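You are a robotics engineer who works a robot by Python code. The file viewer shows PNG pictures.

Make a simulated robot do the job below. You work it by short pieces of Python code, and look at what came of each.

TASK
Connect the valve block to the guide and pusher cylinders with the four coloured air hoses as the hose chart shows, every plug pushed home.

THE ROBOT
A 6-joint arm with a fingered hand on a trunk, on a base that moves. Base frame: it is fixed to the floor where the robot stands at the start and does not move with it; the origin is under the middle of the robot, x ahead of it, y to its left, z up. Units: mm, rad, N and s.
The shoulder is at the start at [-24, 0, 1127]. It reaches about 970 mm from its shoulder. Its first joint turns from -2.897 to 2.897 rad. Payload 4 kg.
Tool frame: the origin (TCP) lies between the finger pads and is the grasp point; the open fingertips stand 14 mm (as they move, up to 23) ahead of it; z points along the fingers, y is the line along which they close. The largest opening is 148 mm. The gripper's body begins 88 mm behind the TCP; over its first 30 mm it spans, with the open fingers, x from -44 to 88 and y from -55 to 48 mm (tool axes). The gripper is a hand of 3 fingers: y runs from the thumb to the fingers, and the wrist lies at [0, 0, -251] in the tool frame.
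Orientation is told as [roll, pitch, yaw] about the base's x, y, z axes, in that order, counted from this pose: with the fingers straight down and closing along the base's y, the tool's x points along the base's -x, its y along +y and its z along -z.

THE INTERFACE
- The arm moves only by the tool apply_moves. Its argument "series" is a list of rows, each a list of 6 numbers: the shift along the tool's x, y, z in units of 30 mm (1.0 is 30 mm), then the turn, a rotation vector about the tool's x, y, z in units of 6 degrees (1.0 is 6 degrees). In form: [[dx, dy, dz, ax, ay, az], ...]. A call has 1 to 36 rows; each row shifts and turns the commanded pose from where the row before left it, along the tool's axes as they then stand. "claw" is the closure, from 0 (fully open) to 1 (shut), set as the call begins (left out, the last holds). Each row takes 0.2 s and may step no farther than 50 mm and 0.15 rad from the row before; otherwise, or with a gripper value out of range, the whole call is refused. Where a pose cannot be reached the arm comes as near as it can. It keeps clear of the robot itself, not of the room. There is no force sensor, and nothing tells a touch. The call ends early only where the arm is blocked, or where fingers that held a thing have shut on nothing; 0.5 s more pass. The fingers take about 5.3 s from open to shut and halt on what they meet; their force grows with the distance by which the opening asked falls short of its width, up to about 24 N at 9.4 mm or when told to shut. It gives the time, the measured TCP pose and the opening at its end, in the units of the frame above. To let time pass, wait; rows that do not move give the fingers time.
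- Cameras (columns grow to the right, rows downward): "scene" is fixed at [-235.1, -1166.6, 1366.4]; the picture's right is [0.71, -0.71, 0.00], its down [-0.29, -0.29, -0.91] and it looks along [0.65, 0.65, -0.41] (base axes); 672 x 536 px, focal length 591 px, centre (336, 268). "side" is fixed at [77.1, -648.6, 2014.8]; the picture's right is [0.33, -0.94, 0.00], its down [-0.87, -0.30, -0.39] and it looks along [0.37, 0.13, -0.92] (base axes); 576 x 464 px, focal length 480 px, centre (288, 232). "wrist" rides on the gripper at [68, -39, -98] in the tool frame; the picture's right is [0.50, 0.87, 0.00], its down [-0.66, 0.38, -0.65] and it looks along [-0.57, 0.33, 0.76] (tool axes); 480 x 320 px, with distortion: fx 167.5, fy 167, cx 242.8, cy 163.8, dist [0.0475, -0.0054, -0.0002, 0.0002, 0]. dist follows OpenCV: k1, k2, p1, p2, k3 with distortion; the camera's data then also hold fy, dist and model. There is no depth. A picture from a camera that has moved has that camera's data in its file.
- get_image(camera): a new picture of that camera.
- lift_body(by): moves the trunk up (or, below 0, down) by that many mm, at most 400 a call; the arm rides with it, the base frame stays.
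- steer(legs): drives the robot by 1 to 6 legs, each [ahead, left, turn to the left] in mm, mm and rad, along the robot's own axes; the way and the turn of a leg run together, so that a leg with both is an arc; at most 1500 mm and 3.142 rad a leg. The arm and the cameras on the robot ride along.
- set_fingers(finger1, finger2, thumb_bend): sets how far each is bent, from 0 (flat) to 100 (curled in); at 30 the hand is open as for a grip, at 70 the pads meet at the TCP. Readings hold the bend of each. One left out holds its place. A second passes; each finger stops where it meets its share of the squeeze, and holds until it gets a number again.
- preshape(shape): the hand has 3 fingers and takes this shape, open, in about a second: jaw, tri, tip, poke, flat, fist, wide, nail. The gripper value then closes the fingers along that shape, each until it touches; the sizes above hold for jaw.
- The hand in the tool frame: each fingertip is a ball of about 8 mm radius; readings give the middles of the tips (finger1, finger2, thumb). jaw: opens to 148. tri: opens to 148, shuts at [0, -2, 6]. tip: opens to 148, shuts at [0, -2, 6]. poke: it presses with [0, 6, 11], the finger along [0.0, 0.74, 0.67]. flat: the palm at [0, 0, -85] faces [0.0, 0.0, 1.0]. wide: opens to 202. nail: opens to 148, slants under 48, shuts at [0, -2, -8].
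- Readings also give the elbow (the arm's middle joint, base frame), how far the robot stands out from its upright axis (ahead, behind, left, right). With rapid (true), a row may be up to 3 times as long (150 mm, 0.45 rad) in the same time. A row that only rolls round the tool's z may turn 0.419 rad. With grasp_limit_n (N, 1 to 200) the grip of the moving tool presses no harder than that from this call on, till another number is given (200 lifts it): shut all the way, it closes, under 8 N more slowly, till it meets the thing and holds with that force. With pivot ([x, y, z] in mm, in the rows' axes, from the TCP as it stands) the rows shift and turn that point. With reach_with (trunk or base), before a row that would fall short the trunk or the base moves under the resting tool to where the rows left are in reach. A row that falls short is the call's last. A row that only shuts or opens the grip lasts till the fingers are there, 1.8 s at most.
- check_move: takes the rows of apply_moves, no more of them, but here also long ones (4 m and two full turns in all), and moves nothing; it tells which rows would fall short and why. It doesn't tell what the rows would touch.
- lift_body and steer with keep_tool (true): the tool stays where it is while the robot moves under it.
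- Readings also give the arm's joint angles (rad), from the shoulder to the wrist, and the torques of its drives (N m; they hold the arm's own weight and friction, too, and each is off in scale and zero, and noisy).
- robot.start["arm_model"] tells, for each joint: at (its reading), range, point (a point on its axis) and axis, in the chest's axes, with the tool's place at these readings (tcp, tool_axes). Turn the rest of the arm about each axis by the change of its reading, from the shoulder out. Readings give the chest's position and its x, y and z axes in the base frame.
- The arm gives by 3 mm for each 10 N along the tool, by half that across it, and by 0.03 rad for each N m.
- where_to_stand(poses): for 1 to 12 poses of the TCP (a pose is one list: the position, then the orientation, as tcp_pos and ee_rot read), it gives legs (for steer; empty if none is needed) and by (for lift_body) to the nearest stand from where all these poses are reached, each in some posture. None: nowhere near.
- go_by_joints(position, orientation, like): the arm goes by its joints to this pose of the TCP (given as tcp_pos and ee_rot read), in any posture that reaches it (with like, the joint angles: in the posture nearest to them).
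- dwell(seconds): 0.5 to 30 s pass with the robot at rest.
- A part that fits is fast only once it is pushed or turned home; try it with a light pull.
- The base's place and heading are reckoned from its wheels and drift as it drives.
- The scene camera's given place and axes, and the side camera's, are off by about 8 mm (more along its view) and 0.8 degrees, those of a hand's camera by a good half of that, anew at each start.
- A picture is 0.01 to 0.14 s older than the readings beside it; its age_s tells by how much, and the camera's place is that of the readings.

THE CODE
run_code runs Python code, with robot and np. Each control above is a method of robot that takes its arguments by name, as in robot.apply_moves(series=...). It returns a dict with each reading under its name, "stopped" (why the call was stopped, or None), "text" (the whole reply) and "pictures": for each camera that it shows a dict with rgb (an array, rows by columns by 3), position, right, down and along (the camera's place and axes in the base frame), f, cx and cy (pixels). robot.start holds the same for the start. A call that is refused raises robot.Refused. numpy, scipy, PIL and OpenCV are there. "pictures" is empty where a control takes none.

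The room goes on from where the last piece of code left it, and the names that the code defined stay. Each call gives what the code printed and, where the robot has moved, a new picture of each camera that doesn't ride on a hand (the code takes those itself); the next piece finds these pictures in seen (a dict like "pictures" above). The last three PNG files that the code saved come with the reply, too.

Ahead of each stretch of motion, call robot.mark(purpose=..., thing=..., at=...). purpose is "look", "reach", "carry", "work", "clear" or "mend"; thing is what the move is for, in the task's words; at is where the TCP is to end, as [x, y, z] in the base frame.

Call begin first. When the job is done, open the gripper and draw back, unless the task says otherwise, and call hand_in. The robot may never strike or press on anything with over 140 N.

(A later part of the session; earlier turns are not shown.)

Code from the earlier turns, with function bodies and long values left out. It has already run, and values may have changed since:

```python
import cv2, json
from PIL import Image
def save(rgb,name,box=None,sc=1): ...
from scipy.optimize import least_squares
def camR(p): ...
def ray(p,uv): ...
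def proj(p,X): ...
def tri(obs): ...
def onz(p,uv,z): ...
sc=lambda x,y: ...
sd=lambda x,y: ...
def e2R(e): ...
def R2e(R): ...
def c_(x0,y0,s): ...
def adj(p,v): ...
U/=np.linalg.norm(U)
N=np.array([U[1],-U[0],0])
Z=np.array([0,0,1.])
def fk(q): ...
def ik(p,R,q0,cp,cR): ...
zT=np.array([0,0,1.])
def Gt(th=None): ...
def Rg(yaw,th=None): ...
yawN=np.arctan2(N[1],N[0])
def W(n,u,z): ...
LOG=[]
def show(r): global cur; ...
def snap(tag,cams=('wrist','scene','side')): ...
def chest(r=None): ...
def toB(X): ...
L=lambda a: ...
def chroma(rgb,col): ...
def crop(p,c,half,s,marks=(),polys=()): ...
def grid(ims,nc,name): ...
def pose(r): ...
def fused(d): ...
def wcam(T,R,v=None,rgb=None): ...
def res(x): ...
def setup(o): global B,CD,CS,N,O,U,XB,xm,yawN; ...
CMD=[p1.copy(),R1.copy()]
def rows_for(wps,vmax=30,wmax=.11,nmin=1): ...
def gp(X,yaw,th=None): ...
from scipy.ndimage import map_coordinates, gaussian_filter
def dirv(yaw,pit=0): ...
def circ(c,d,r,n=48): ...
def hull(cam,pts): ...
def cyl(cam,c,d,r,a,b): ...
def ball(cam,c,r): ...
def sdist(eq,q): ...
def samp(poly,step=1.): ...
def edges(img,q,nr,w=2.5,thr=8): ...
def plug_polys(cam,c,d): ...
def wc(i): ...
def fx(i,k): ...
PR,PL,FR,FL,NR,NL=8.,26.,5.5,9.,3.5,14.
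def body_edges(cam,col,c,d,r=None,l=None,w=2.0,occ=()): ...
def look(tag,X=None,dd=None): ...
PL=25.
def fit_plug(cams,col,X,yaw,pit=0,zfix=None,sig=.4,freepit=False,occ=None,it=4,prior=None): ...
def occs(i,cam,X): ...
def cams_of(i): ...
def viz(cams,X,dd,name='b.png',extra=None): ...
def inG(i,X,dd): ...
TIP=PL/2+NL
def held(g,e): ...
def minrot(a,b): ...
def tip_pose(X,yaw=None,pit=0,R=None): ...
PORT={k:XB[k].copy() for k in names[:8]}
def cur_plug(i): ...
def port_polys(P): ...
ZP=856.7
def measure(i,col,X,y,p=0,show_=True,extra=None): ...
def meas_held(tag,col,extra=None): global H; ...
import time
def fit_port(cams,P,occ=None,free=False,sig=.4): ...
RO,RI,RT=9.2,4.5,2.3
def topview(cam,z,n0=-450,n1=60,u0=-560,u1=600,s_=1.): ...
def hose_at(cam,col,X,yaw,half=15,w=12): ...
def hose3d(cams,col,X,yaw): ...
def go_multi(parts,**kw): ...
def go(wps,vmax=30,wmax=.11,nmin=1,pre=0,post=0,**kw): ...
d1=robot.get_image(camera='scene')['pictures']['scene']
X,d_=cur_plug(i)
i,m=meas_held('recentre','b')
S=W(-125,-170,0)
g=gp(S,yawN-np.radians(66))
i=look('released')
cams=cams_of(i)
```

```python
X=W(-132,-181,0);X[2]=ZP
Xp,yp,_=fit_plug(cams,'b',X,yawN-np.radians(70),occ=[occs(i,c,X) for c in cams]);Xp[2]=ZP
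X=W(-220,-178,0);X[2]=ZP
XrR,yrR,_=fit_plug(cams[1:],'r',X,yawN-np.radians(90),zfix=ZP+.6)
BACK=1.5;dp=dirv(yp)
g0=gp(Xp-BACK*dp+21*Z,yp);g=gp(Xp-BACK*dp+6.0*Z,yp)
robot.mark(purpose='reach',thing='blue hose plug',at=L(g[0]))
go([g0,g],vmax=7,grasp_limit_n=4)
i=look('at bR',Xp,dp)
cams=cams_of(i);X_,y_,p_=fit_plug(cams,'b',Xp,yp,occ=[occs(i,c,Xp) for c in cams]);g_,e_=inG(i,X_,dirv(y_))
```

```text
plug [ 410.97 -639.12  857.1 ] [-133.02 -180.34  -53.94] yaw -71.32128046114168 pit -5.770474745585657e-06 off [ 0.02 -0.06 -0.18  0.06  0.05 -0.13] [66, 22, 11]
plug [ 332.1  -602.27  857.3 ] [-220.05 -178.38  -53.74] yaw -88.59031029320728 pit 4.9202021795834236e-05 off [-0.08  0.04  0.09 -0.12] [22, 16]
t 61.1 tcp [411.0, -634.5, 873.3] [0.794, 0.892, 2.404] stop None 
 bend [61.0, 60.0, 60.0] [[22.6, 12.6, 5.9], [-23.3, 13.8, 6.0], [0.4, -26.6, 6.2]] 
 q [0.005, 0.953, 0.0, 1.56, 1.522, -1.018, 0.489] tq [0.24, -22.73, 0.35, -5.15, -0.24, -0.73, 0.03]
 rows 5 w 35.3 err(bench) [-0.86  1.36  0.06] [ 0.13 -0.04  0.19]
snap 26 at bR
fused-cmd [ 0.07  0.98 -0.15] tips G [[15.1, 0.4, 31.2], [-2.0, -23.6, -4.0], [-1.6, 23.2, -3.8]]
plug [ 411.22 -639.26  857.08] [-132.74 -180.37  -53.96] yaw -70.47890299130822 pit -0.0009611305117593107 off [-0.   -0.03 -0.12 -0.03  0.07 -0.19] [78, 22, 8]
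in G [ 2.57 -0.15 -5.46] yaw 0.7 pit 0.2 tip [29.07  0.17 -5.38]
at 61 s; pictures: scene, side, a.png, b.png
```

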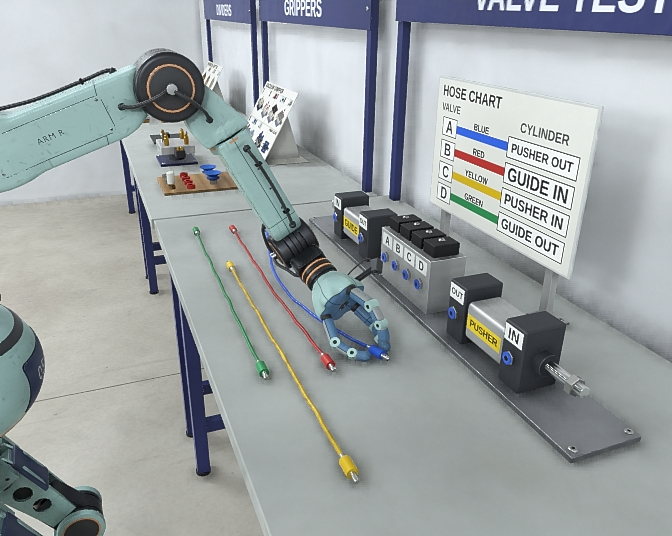

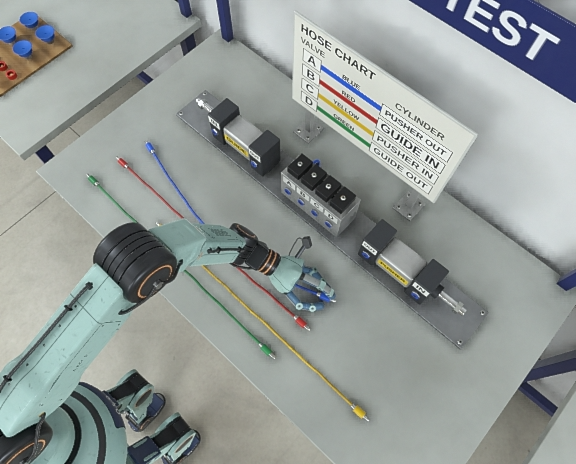

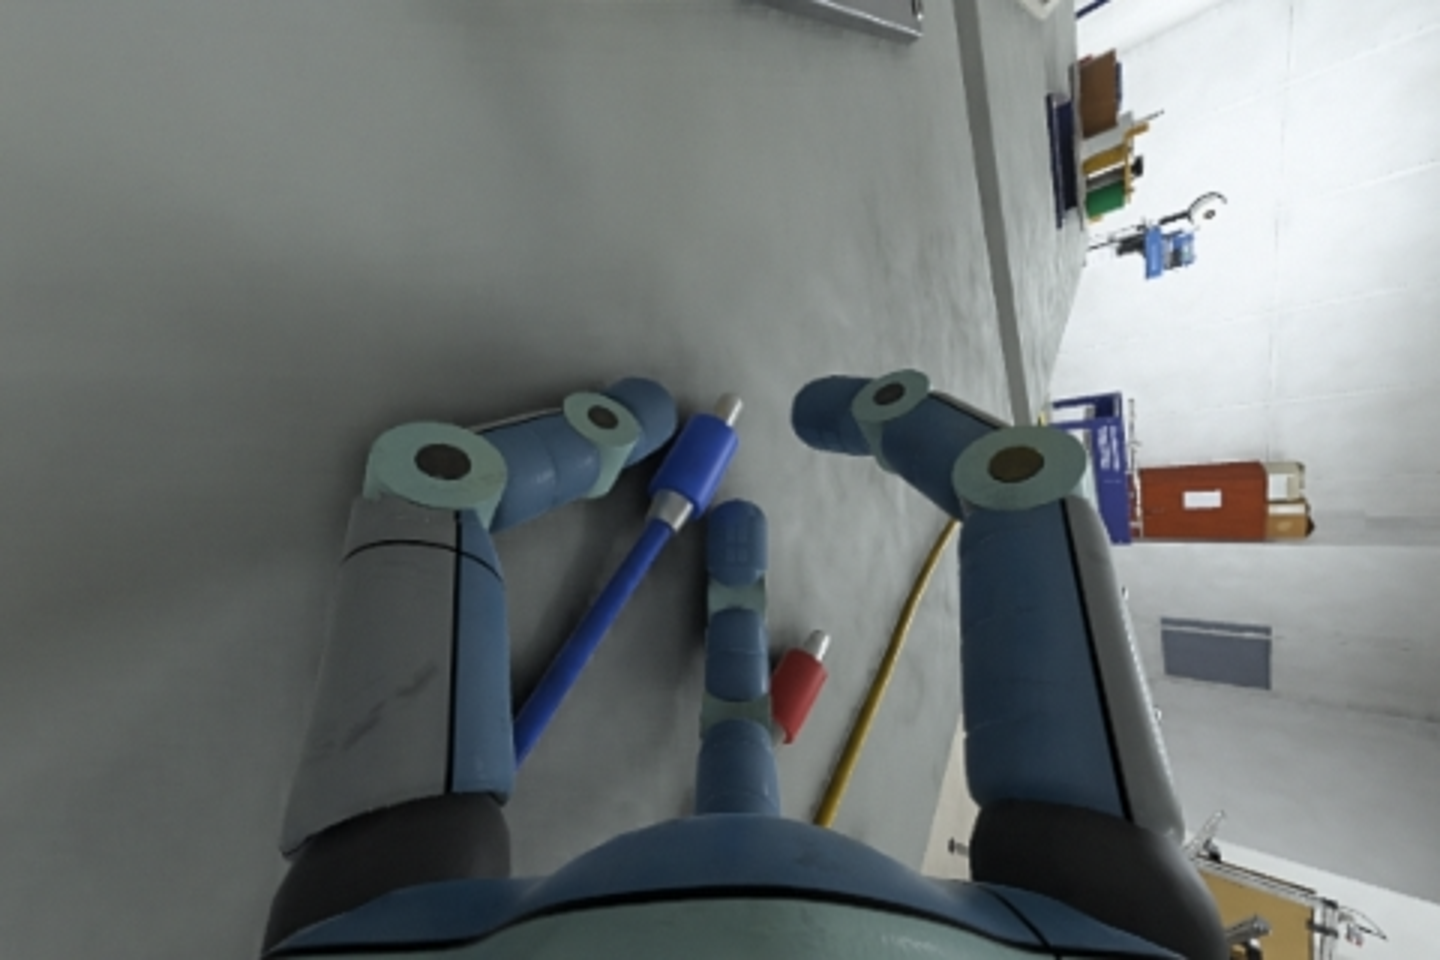

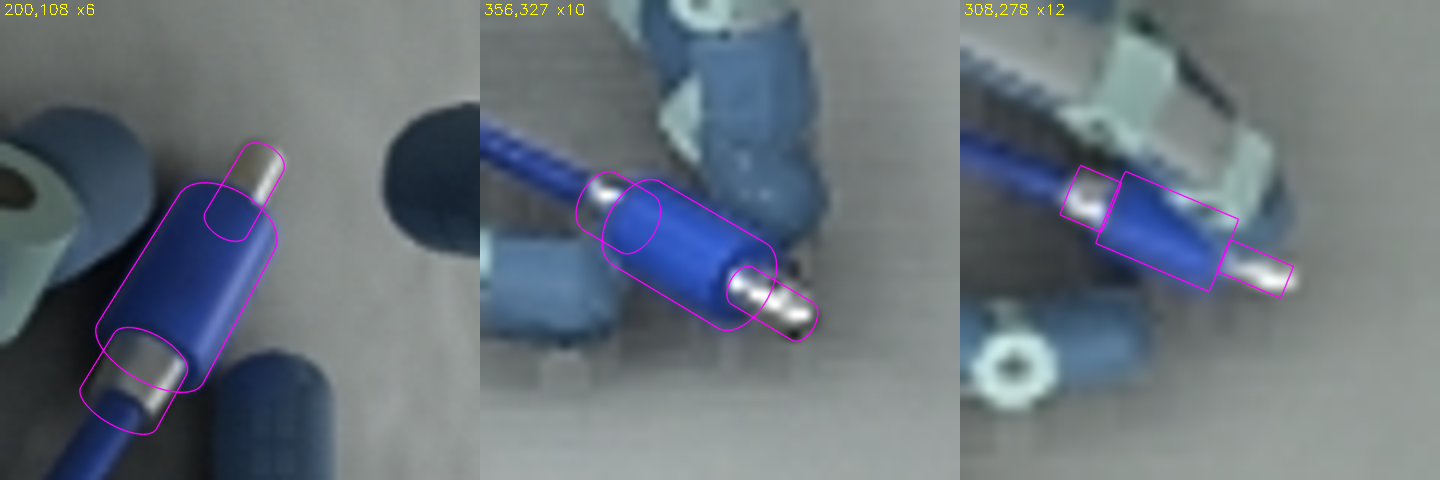

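```python
go([(CMD[0]-5.0*Z,CMD[1])],nmin=3,post=2,claw=0.905,grasp_limit_n=4)
ys=yawN-np.radians(64);S=XrR+1.3*np.cross(Z,dirv(ys));S[2]=ZP
wps=[(CMD[0]+18*Z-8*N,CMD[1]),gp(S+26*Z+25*N,ys),gp(S+21*Z,ys)];gend=gp(S+7.5*Z,ys)
robot.mark(purpose='carry',thing='blue hose plug, seating it between three fingers',at=L(gend[0]))
go_multi([(wps,22,.11,1),([gend],4,.1,3)])
time.sleep(3)
H=held(np.array([4,-1.5,5.]),dirv(-.03,-.1))
i,m=meas_held('on plug','b')
```

```text
t 62.3 tcp [412.2, -635.0, 866.9] [0.793, 0.891, 2.404] stop None 
 bend [70.0, 66.0, 66.0] [[8.9, 4.5, 3.8], [-12.9, 10.0, 4.8], [-0.1, -14.2, 5.9]] 
 q [0.005, 0.963, 0.0, 1.553, 1.52, -1.018, 0.492] tq [0.46, -22.38, 0.18, -4.18, -0.03, -0.6, 0.05]
 rows 5 w 14.8 err(bench) [ 0.44  1.39 -1.34] [0.18 0.   0.24]
t 65.0 tcp [332.9, -600.3, 877.7] [0.792, 0.897, 2.524] stop None 
 bend [68.0, 64.0, 66.0] [[11.0, 7.0, 4.8], [-15.4, 9.6, 5.7], [-0.2, -12.7, 4.5]] 
 q [0.026, 0.812, 0.0, 1.986, 1.208, -1.028, 0.834] tq [1.02, -15.08, 0.19, -0.46, 0.62, 0.81, -0.01]
 rows 11 w 15.3 err(bench) [-0.56  0.18  2.96] [ 0.15 -0.32 -0.16]
snap 27 on plug
fused-cmd [-0.3   0.43  2.65] tips G [[8.5, -0.6, 20.1], [-0.2, -16.0, 0.4], [-0.4, 10.9, 2.7]]
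plug [ 329.59 -604.31  872.43] [-221.53 -181.26  -38.61] yaw -76.55497329403616 pit 0.09039635467567018 off [ 0.01 -0.16 -0.39  0.11  0.    0.  ] [27, 8, 0]
in G [ 2.46 -3.82  5.61] yaw -12.3 pit 0.1 tip [28.35 -9.49  5.67]
  tip along 5.2 [ 0.92  4.38 14.52] 15.2
  tip along 0.0 [ -2.65 -12.18  -5.24] 13.5
  tip along -5.9 [ 2.95 13.46 -2.89] 14.1
at 65 s; pictures: scene, side, a.png, b.png
```

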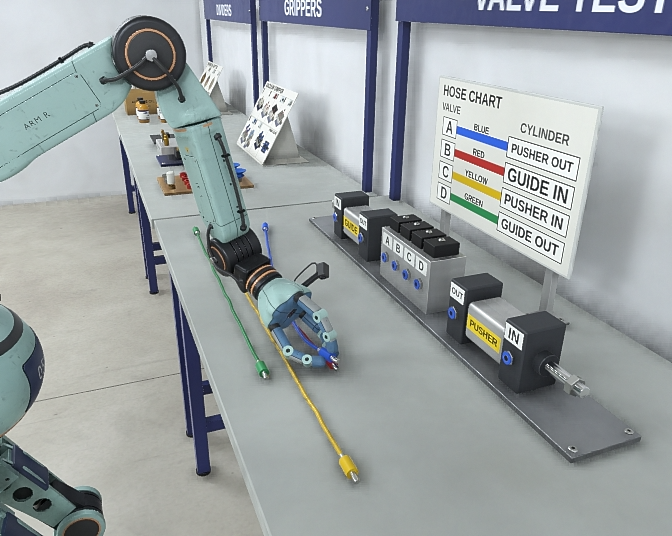

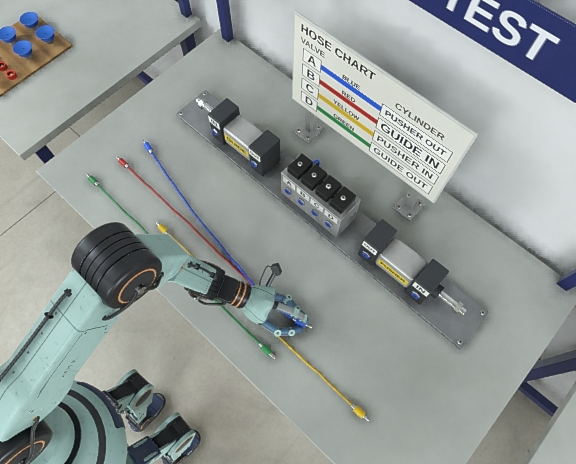

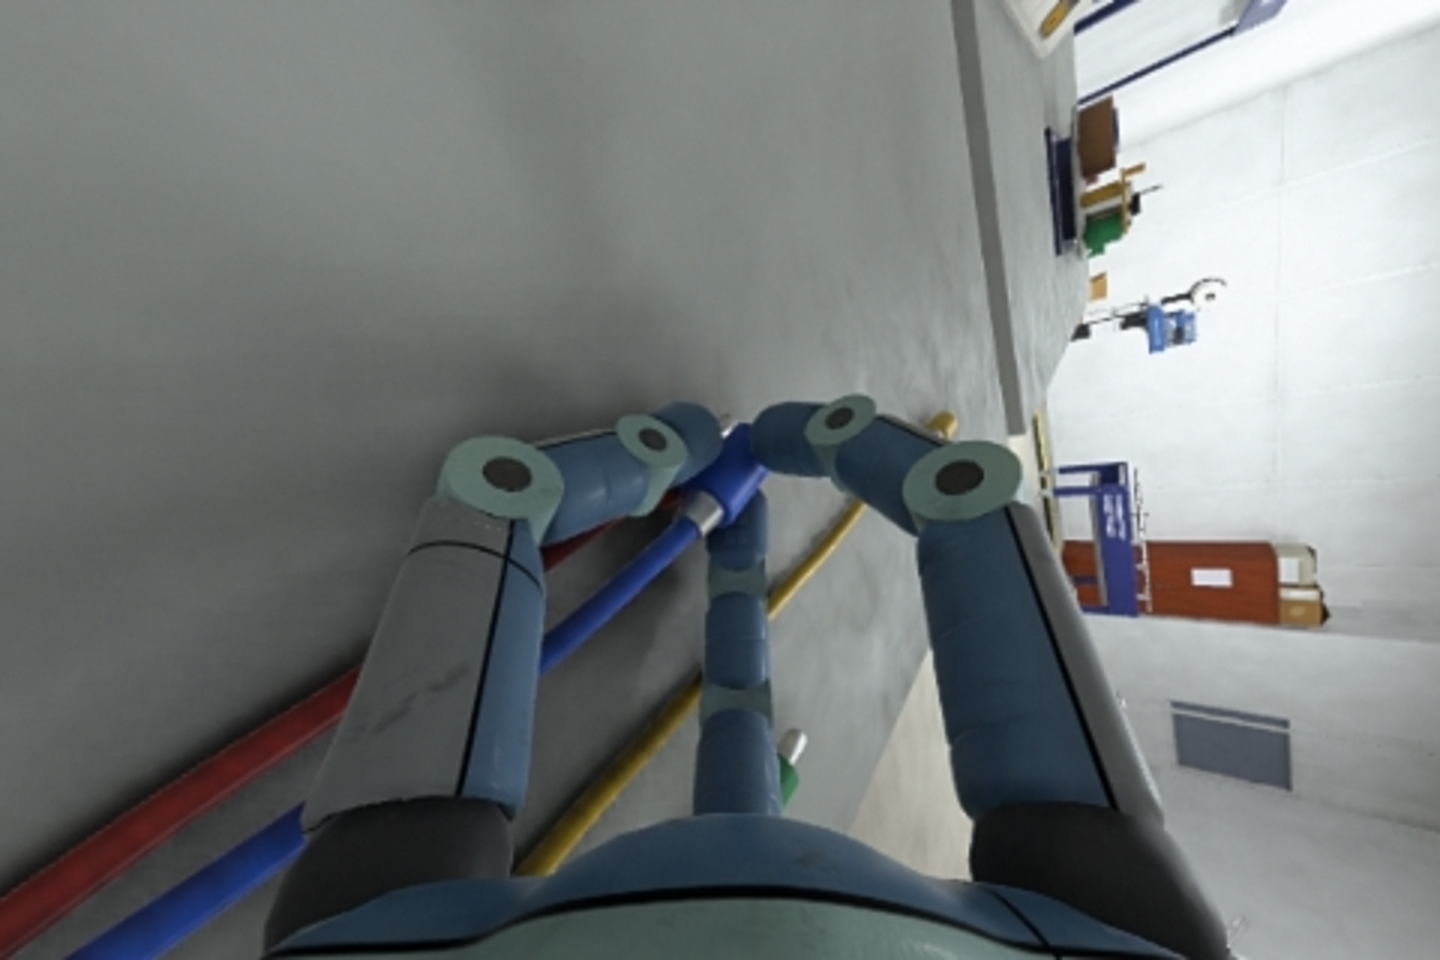

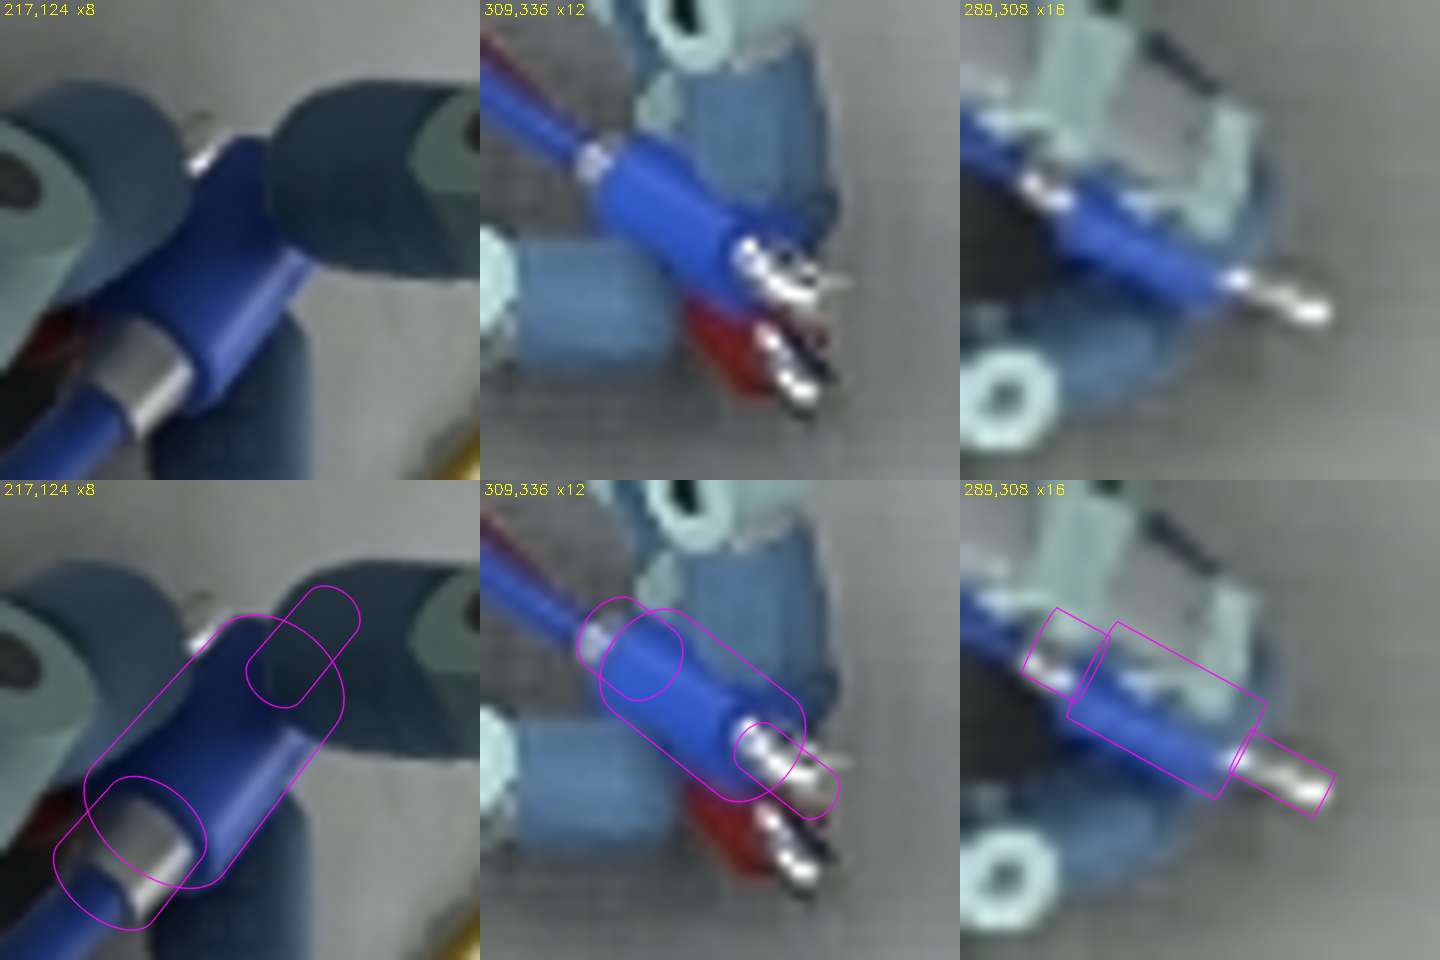

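```python
g=gp(W(-195,-180,-18),yawN-np.radians(58),np.radians(72))
robot.mark(purpose='carry',thing='blue hose plug to pusher OUT',at=L(g[0]))
go([(CMD[0]+14*Z,CMD[1]),g],vmax=10,wmax=.08,pre=2,claw=1,grasp_limit_n=10)
time.sleep(3)
i,m=meas_held('chuck','b')
```

```text
t 67.1 tcp [352.7, -610.7, 903.0] [0.992, 0.963, 2.789] stop None 
 bend [69.0, 65.0, 66.0] [[10.3, 6.6, 3.3], [-13.9, 9.8, 6.3], [0.0, -11.8, 5.2]] 
 q [0.03, 0.824, 0.0, 1.993, 1.059, -1.148, 0.867] tq [0.0, -20.75, 0.3, -2.94, -0.17, -1.3, 0.07]
 rows 8 w 15.2 err(bench) [-1.22 -0.33 -0.26] [ 0.06  0.28 -0.17]
snap 28 chuck
fused-cmd [-0.59  0.16 -0.72] tips G [[6.8, -0.6, 20.1], [1.0, -15.4, 1.4], [0.6, 10.2, 3.0]]
plug [ 350.8  -614.87  898.29] [-197.86 -182.38  -12.75] yaw -69.71100111245137 pit 5.680719722990385 off [ 0.02 -0.15 -0.33  0.11  0.    0.  ] [24, 8, 0]
in G [ 1.8  -3.26  5.79] yaw -11.5 pit -2.0 tip [27.75 -8.55  4.87]
  tip along 3.9 [ 1.22  3.46 14.42] 14.9
  tip along 1.8 [ -2.56 -11.82  -4.36] 12.9
  tip along -3.8 [ 2.49 12.72 -2.96] 13.3
at 67 s; pictures: scene, side, a.png, b.png
```

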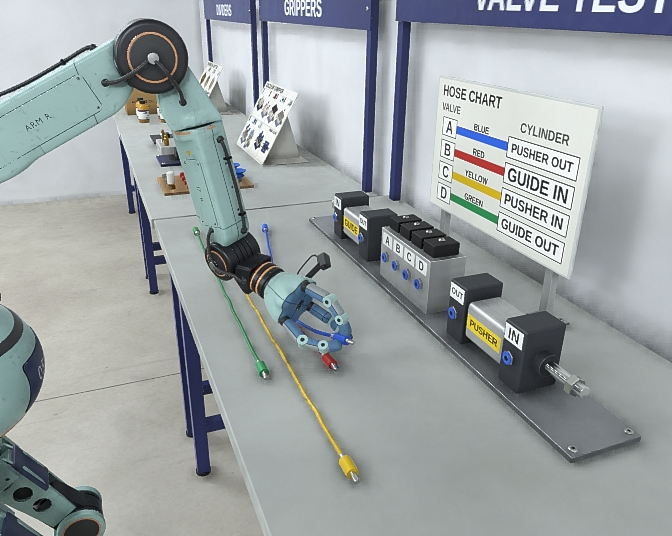

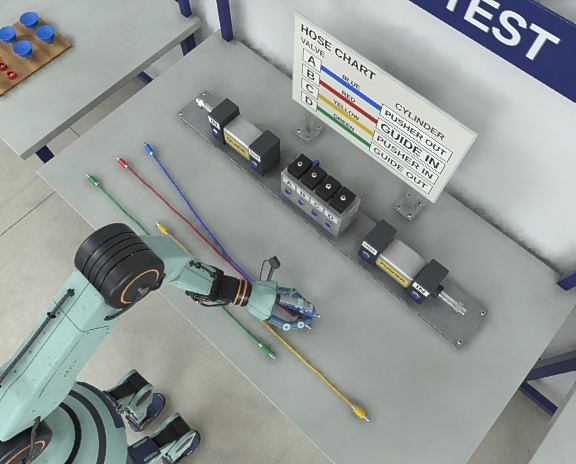

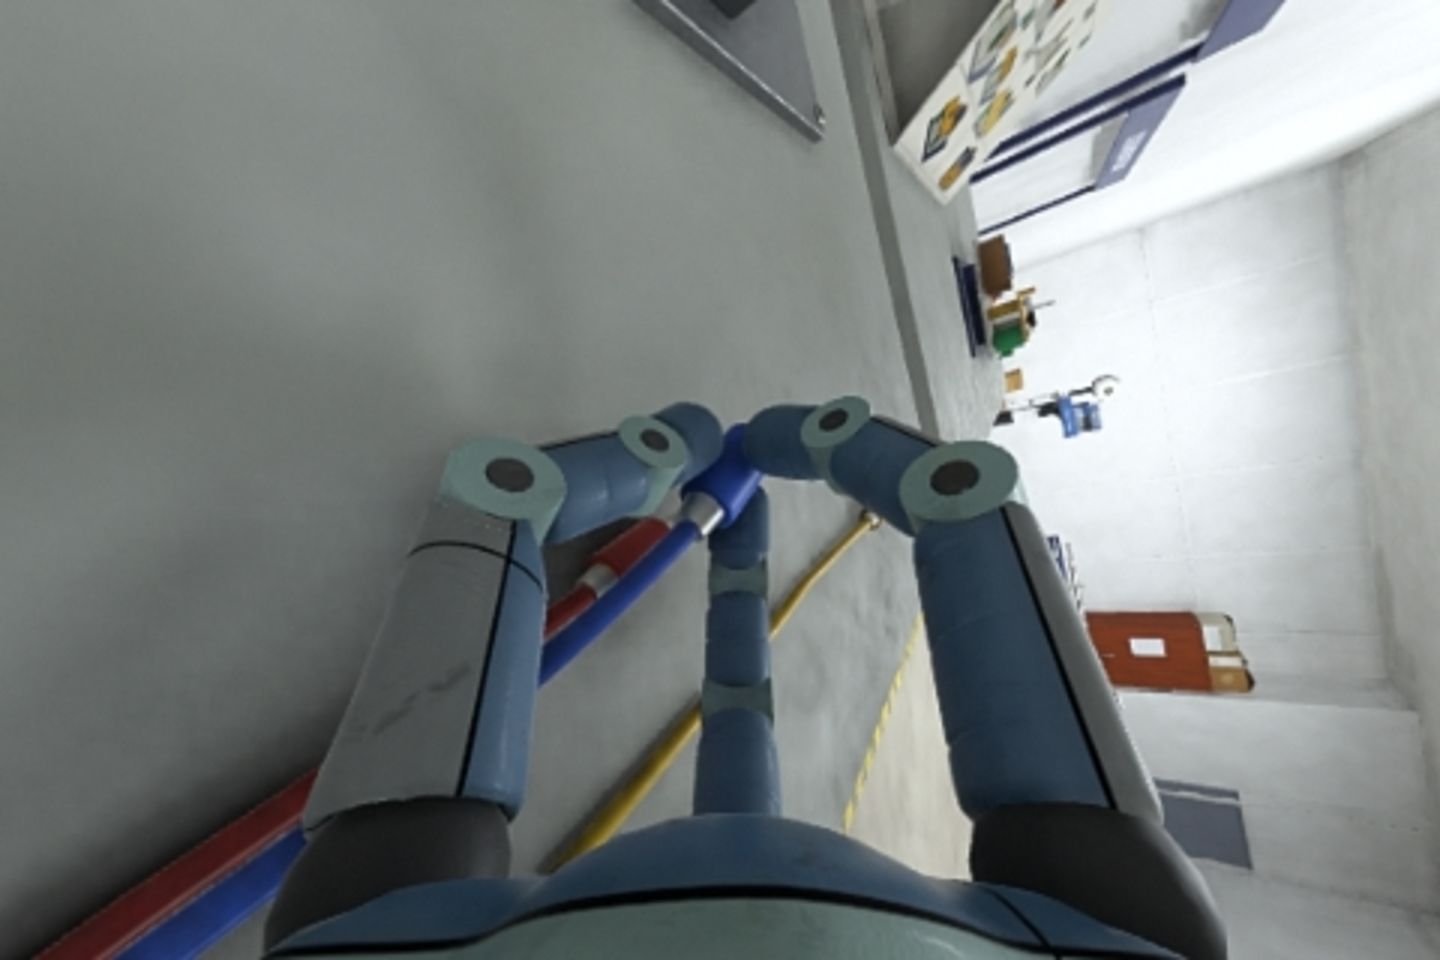

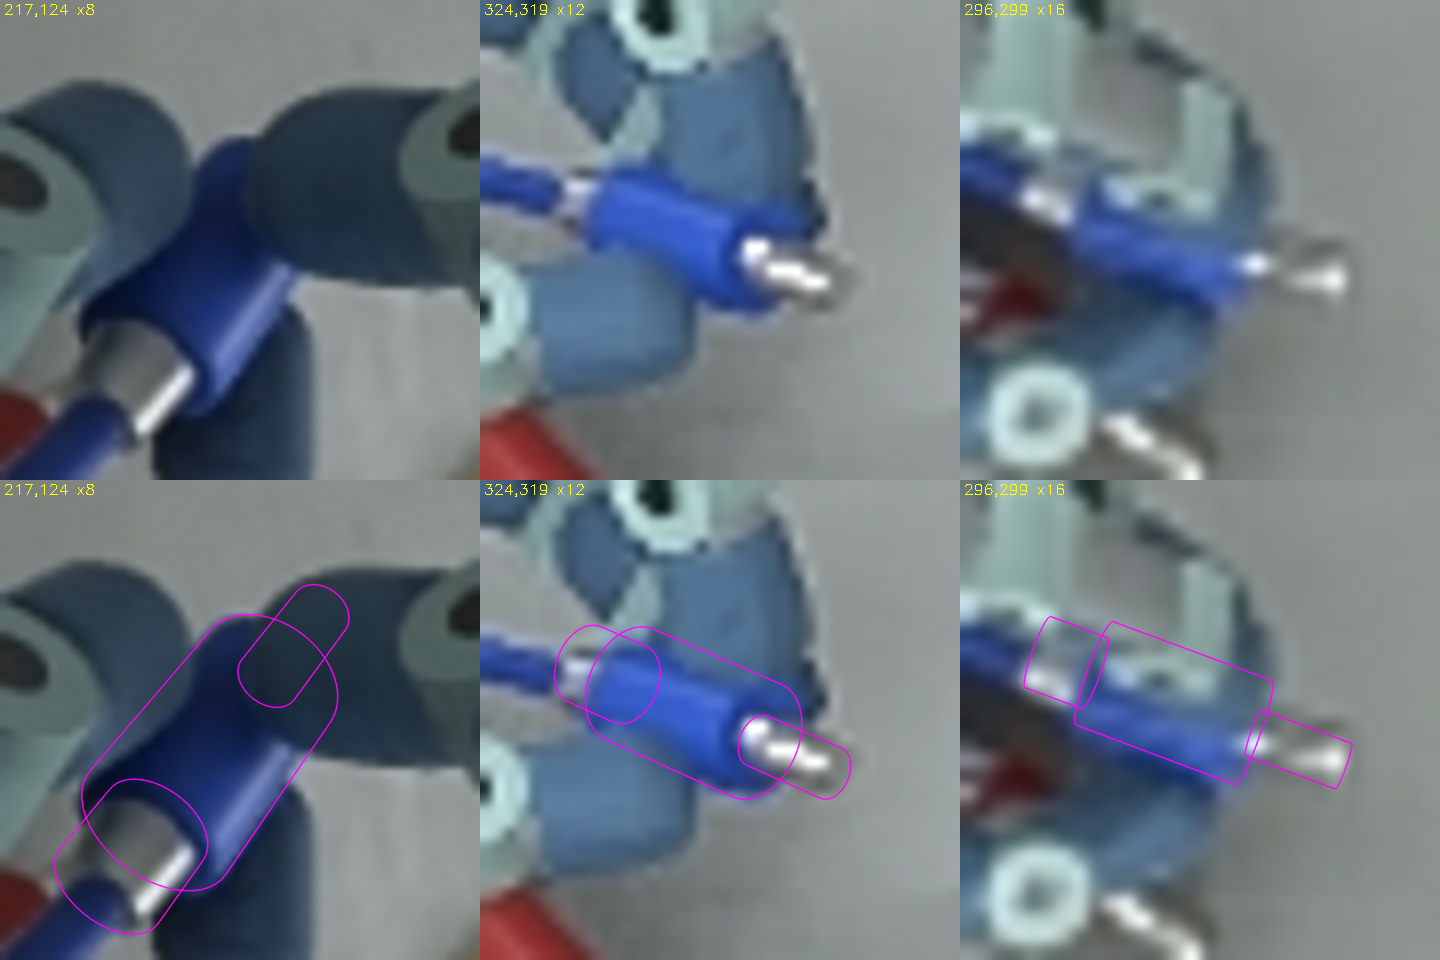

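```python
H=held(m[3],dirv(np.radians(-11),np.radians(-5)))
g=tip_pose(PORT['PO']-12*N);g1=tip_pose(PORT['PO']-70*N-4*Z,yaw=yawN-.2)
robot.mark(purpose='carry',thing='blue hose plug to pusher OUT',at=L(g[0]))
go([g1,g],vmax=20,wmax=.11)
time.sleep(3)
i,m=meas_held('pre PO','b',extra=port_polys(PORT['PO']))
```

```text
t 70.8 tcp [490.6, -679.5, 914.7] [0.921, 0.934, -2.343] stop None 
 bend [69.0, 65.0, 67.0] [[10.3, 6.6, 3.3], [-13.9, 9.8, 6.3], [-0.1, -12.9, 5.8]] 
 q [0.501, 0.923, 0.0, 1.578, -0.916, -0.873, 1.522] tq [1.63, -23.95, 0.23, -5.45, 0.54, -1.15, -0.02]
 rows 16 w 13.4 err(bench) [ 0.1   1.63 -0.12] [0.   0.09 0.15]
snap 29 pre PO
fused-cmd [ 0.12  1.74 -0.09] tips G [[6.8, -0.6, 20.1], [1.0, -15.4, 1.4], [0.8, 11.1, 2.1]]
plug [ 493.52 -683.04  909.93] [ -39.78 -187.29   -1.11] yaw -1.833407919169749 pit 4.793564616894943 off [-0.04  0.02  0.08 -0.05  0.    0.  ] [26, 6, 0]
in G [ 1.61 -2.87  5.42] yaw -12.9 pit -0.2 tip [27.44 -8.8   5.35]
  tip along 4.5 [ 0.8   3.31 14.67] 15.1
  tip along 2.2 [ -2.78 -12.07  -4.05] 13.0
  tip along -3.9 [ 3.   13.12 -3.31] 13.9
at 71 s; pictures: scene, side, a.png, b.png
```

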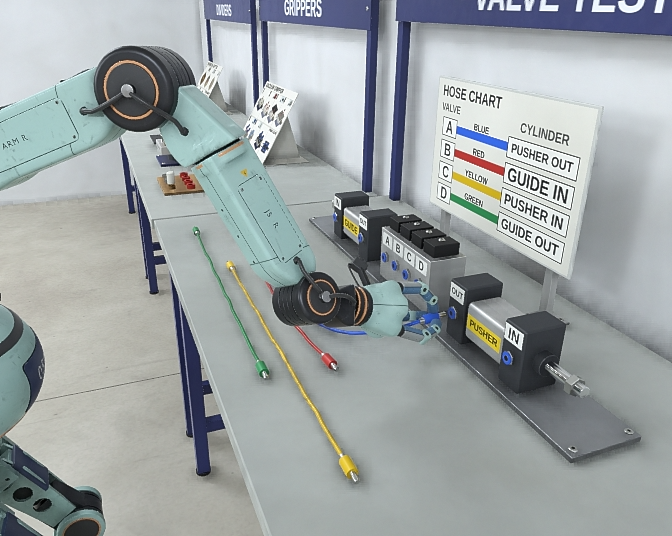

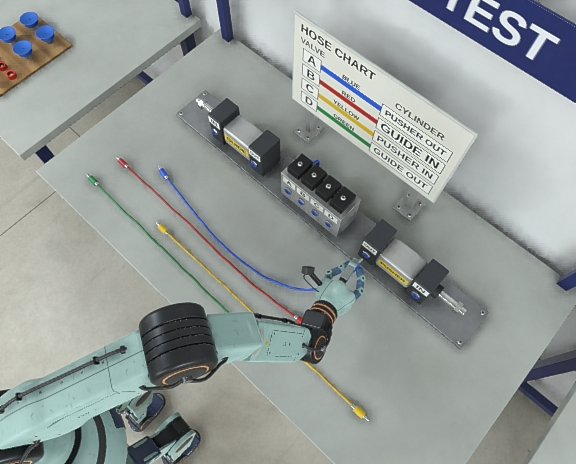

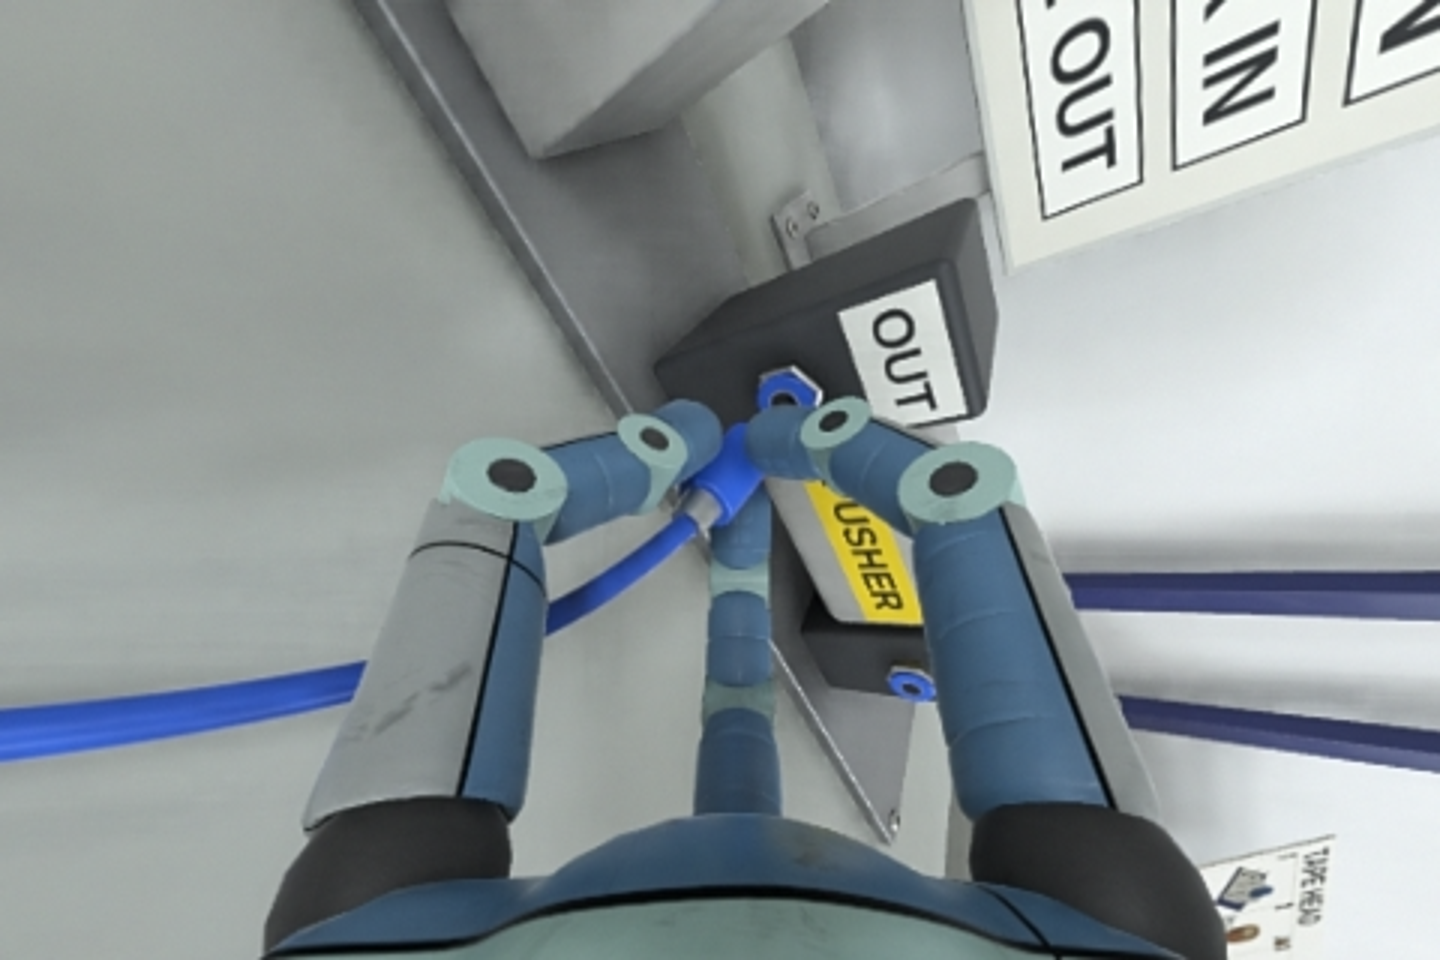

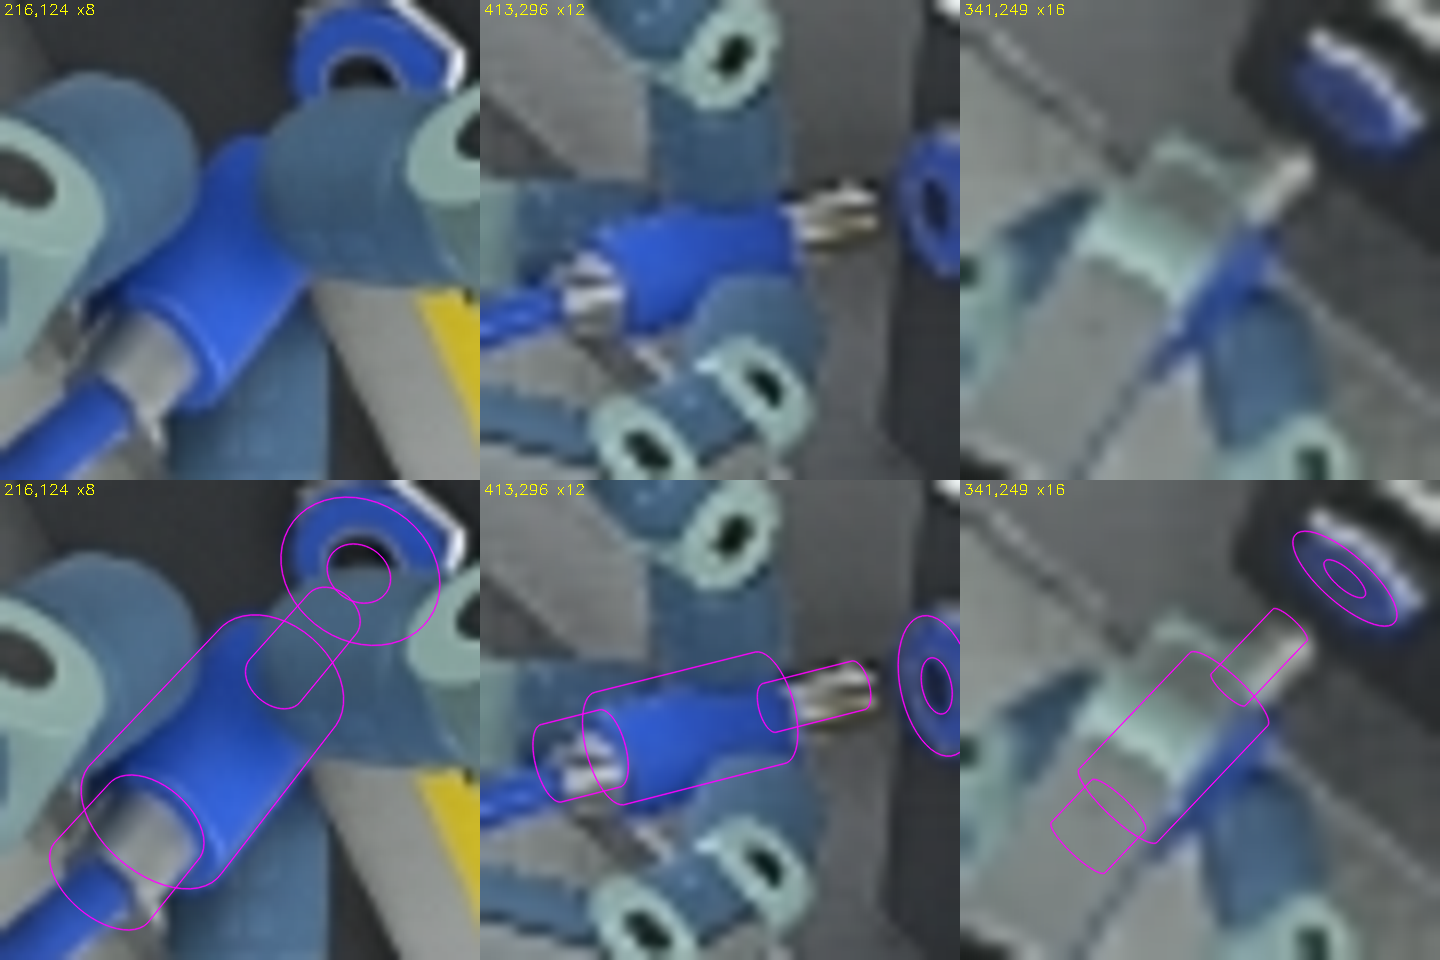

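```python
def avg_cam(i,k,n=4):
    ims=[robot.get_image(camera=k)['pictures'][k]['rgb'].astype(np.float32) for _ in range(n)]
    LOG[i][k]=dict(LOG[i][k]);LOG[i][k]['rgb']=np.mean(ims,0).round().astype(np.uint8)
def port_polys(P): return lambda cam:[proj(cam,circ(P,N,RO)),proj(cam,circ(P,N,RI))]
cams=cams_of(i);X,dd=m[0],dirv(m[1],m[2]);P=PORT['PO']
def zoom2(cams,X,dd,P,name='b.png'):
    ims=[]
    for ov in (0,1):
        for cam,h,s_ in zip(cams[1:],(24,18),(15,20)):
            ims.append(crop(cam,proj(cam,X+12*dd),h,s_,(),(plug_polys(cam,X,dd)+port_polys(P)(cam)) if ov else ()))
    grid(ims,2,name)
zoom2(cams,X,dd,P)
Pq=fit_port(cams,P,occ=[occs(i,c,P) for c in cams])
```

```text
port [ 528.76 -700.28  910.95] [  -0.57 -188.87   -0.09] [9.2 4.5 2.3] off [-0.19  0.33  0.19 -0.53  0.01 -0.84] [(54, 23), (42, 17), (28, 0)]
at 71 s; pictures: b.png
```

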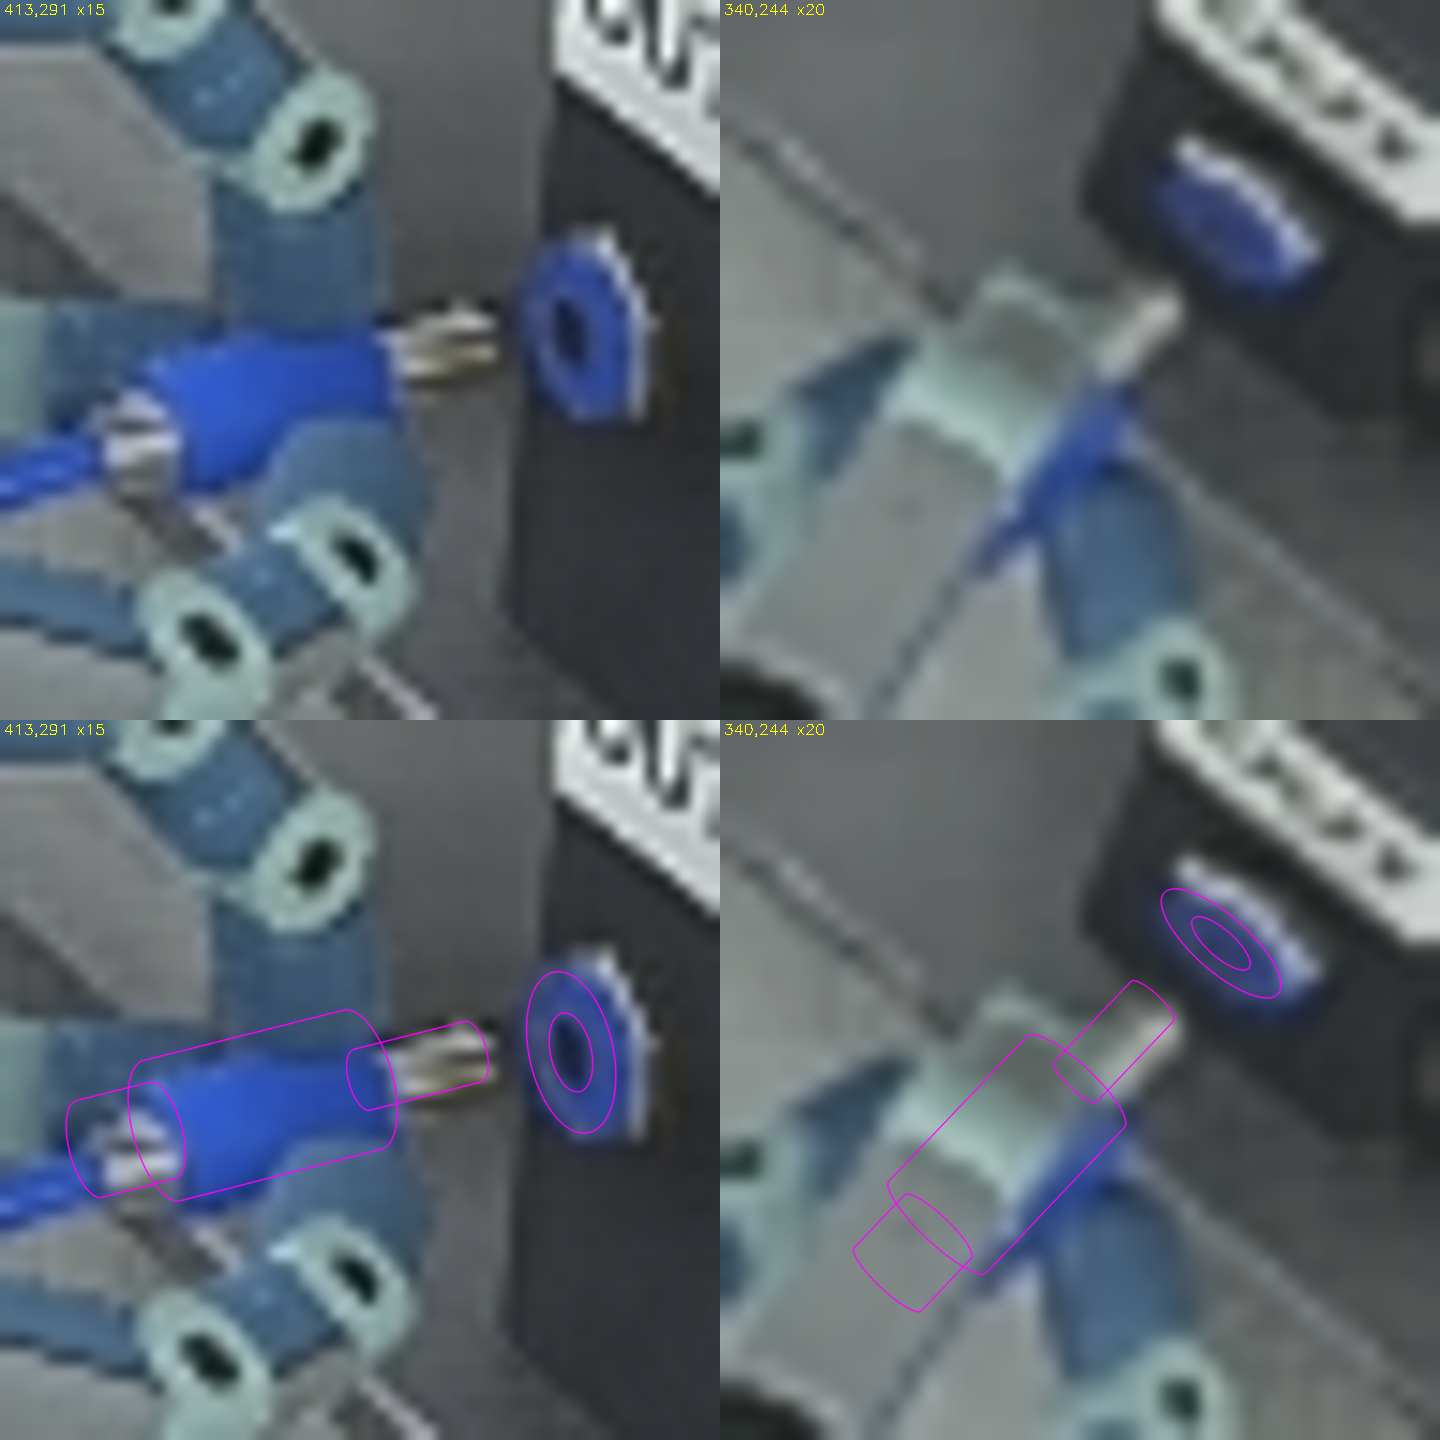

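```python
def rays(cam,q):
    q=np.array(q,float)
    if 'dist' in cam:
        K=np.array([[cam['f'],0,cam['cx']],[0,cam['fy'],cam['cy']],[0,0,1]]);xy=cv2.undistortPoints(q[:,None],K,np.array(cam['dist'],float))[:,0]
    else: xy=(q-[cam['cx'],cam['cy']])/cam['f']
    d=np.c_[xy,np.ones(len(q))]@camR(cam);return d/np.linalg.norm(d,axis=1)[:,None]
def spheres(i):
    d=LOG[i];T,R=fused(d);tp=np.array(d['r']['fingertips']);out=[]
    for j,an in enumerate((30,150,-90)):
        e=dirv(np.radians(an));r=tp[j]@e
        dj=tp[j]+(e*10.5-18.3*zT if j==2 else e*16-13*zT);kn=e*np.interp(r,[8,14,24,42,82],[40.5,45,52.5,61,65])-39.5*zT;bs=e*37-85*zT
        for a,b in ((tp[j],dj),(dj,kn),(kn,bs)): out+=[T+R@(a+(b-a)*f) for f in np.linspace(0,1,8)]
    return np.array(out)
def visible(cam,q,X,dd,S,rad=9.3):
    D=rays(cam,q);w=X-cam['position'];b=D@dd;t=(D@w-b*(dd@w))/(1-b*b)
    V=S-cam['position'];ts=D@V.T;dist=np.sqrt(np.maximum((V*V).sum(1)-ts**2,0))
    return ~((dist<rad+0.7*ts/cam['f'])&(ts<t[:,None]+1)).any(1)
def fit2(i,col,X,yaw,pit,use=(0,1,2),picks=(),offs=None,sig=.35,it=4):
    cams=cams_of(i);S=spheres(i);x=np.r_[X,yaw,pit,np.zeros(6) if offs is None else offs];x0=x.copy()
    ims=[gaussian_filter(chroma(c['rgb'],col),.5) for c in cams]
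    for k in range(it):
        X,dd=x[:3],dirv(x[3],x[4]);E=[]
        for j in use:
            c=cams[j];o_=x[5+2*j:7+2*j];pb,eb=cyl(c,X,dd,PR,-PL/2,PL/2);pf,ef=cyl(c,X,dd,FR,-PL/2-FL,-PL/2);eh=cyl(c,X,dd,4,-PL/2-FL-25,-PL/2-FL)[1];behind=(c['position']-X)@dd<-PL/2
            q,nr=samp(pb,.8);keep=(sdist(ef,q)>1.5)&(sdist(eh,q)>1.5)&visible(c,q,X,dd,S)&((np.roll(nr,1,0)*np.roll(nr,-1,0)).sum(1)>.85)
            if not behind: keep&=sdist(cyl(c,X,dd,NR,PL/2,PL/2+NL)[1],q)>1.5
            e,ok=edges(ims[j],q-o_,nr,3 if k==0 else 1.8,thr=12);E.append((j,0,e[keep&ok]))
            if behind and j==0:
                q,nr=samp(pf,.8);keep=(sdist(eb,q)<-1.5)&visible(c,q,X,dd,S);e,ok=edges(ims[j],q-o_,-nr,1.8,thr=12);E.append((j,1,e[keep&ok]))
        def f(x):
            X,dd=x[:3],dirv(x[3],x[4]);r=[(x[5:]-x0[5:])/sig,(x[:5]-x0[:5])/[8,8,8,.2,.2]]
            for j,t,e in E:
                if len(e): r.append(sdist((cyl(cams[j],X,dd,PR-.1,-PL/2,PL/2) if t==0 else cyl(cams[j],X,dd,FR,-PL/2-FL,-PL/2))[1],e+x[5+2*j:7+2*j])/.5)
            for j,a,uv in picks: r.append((proj(cams[j],X+a*dd)-uv-x[5+2*j:7+2*j])/.25)
            return np.concatenate(r)
        o=least_squares(f,x,loss='soft_l1',x_scale=[1,1,1,.05,.05]+[1]*6);x=o.x
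    sd_=np.sqrt(np.diag(np.linalg.inv(o.jac.T@o.jac)));X,dd=x[:3],dirv(x[3],x[4])
    print('fit2 c',toB(X),'tip',toB(X+TIP*dd),'yaw %.1f pit %.1f'%(np.degrees(x[3]-yawN),np.degrees(x[4])),'sd',np.degrees(sd_[3:5]),'off',x[5:],[len(e[2]) for e in E])
    return X,x[3],x[4]
a=fit2(i,'b',*m[:3])
a=fit2(i,'b',*a,picks=[(1,TIP,(413+484/15,291+338/15))],offs=[-.19,.33,.19,-.53,0,-.84])
zoom2(cams,a[0],dirv(a[1],a[2]),Pq)
```

```text
fit2 c [ -39.2  -188.17   -2.18] tip [ -13.02 -187.77    1.92] yaw 0.9 pit 8.9 sd [0.66 1.06] off [-0.08  0.2   0.25 -0.25 -0.72 -0.41] [36, 21, 20, 3]
fit2 c [ -39.77 -188.15   -2.11] tip [ -13.5  -188.15    1.42] yaw 0.0 pit 7.7 sd [0.58 0.76] off [-0.08  0.42 -0.06 -0.43 -0.32 -1.1 ] [34, 22, 20, 3]
at 71 s; pictures: b.png
```

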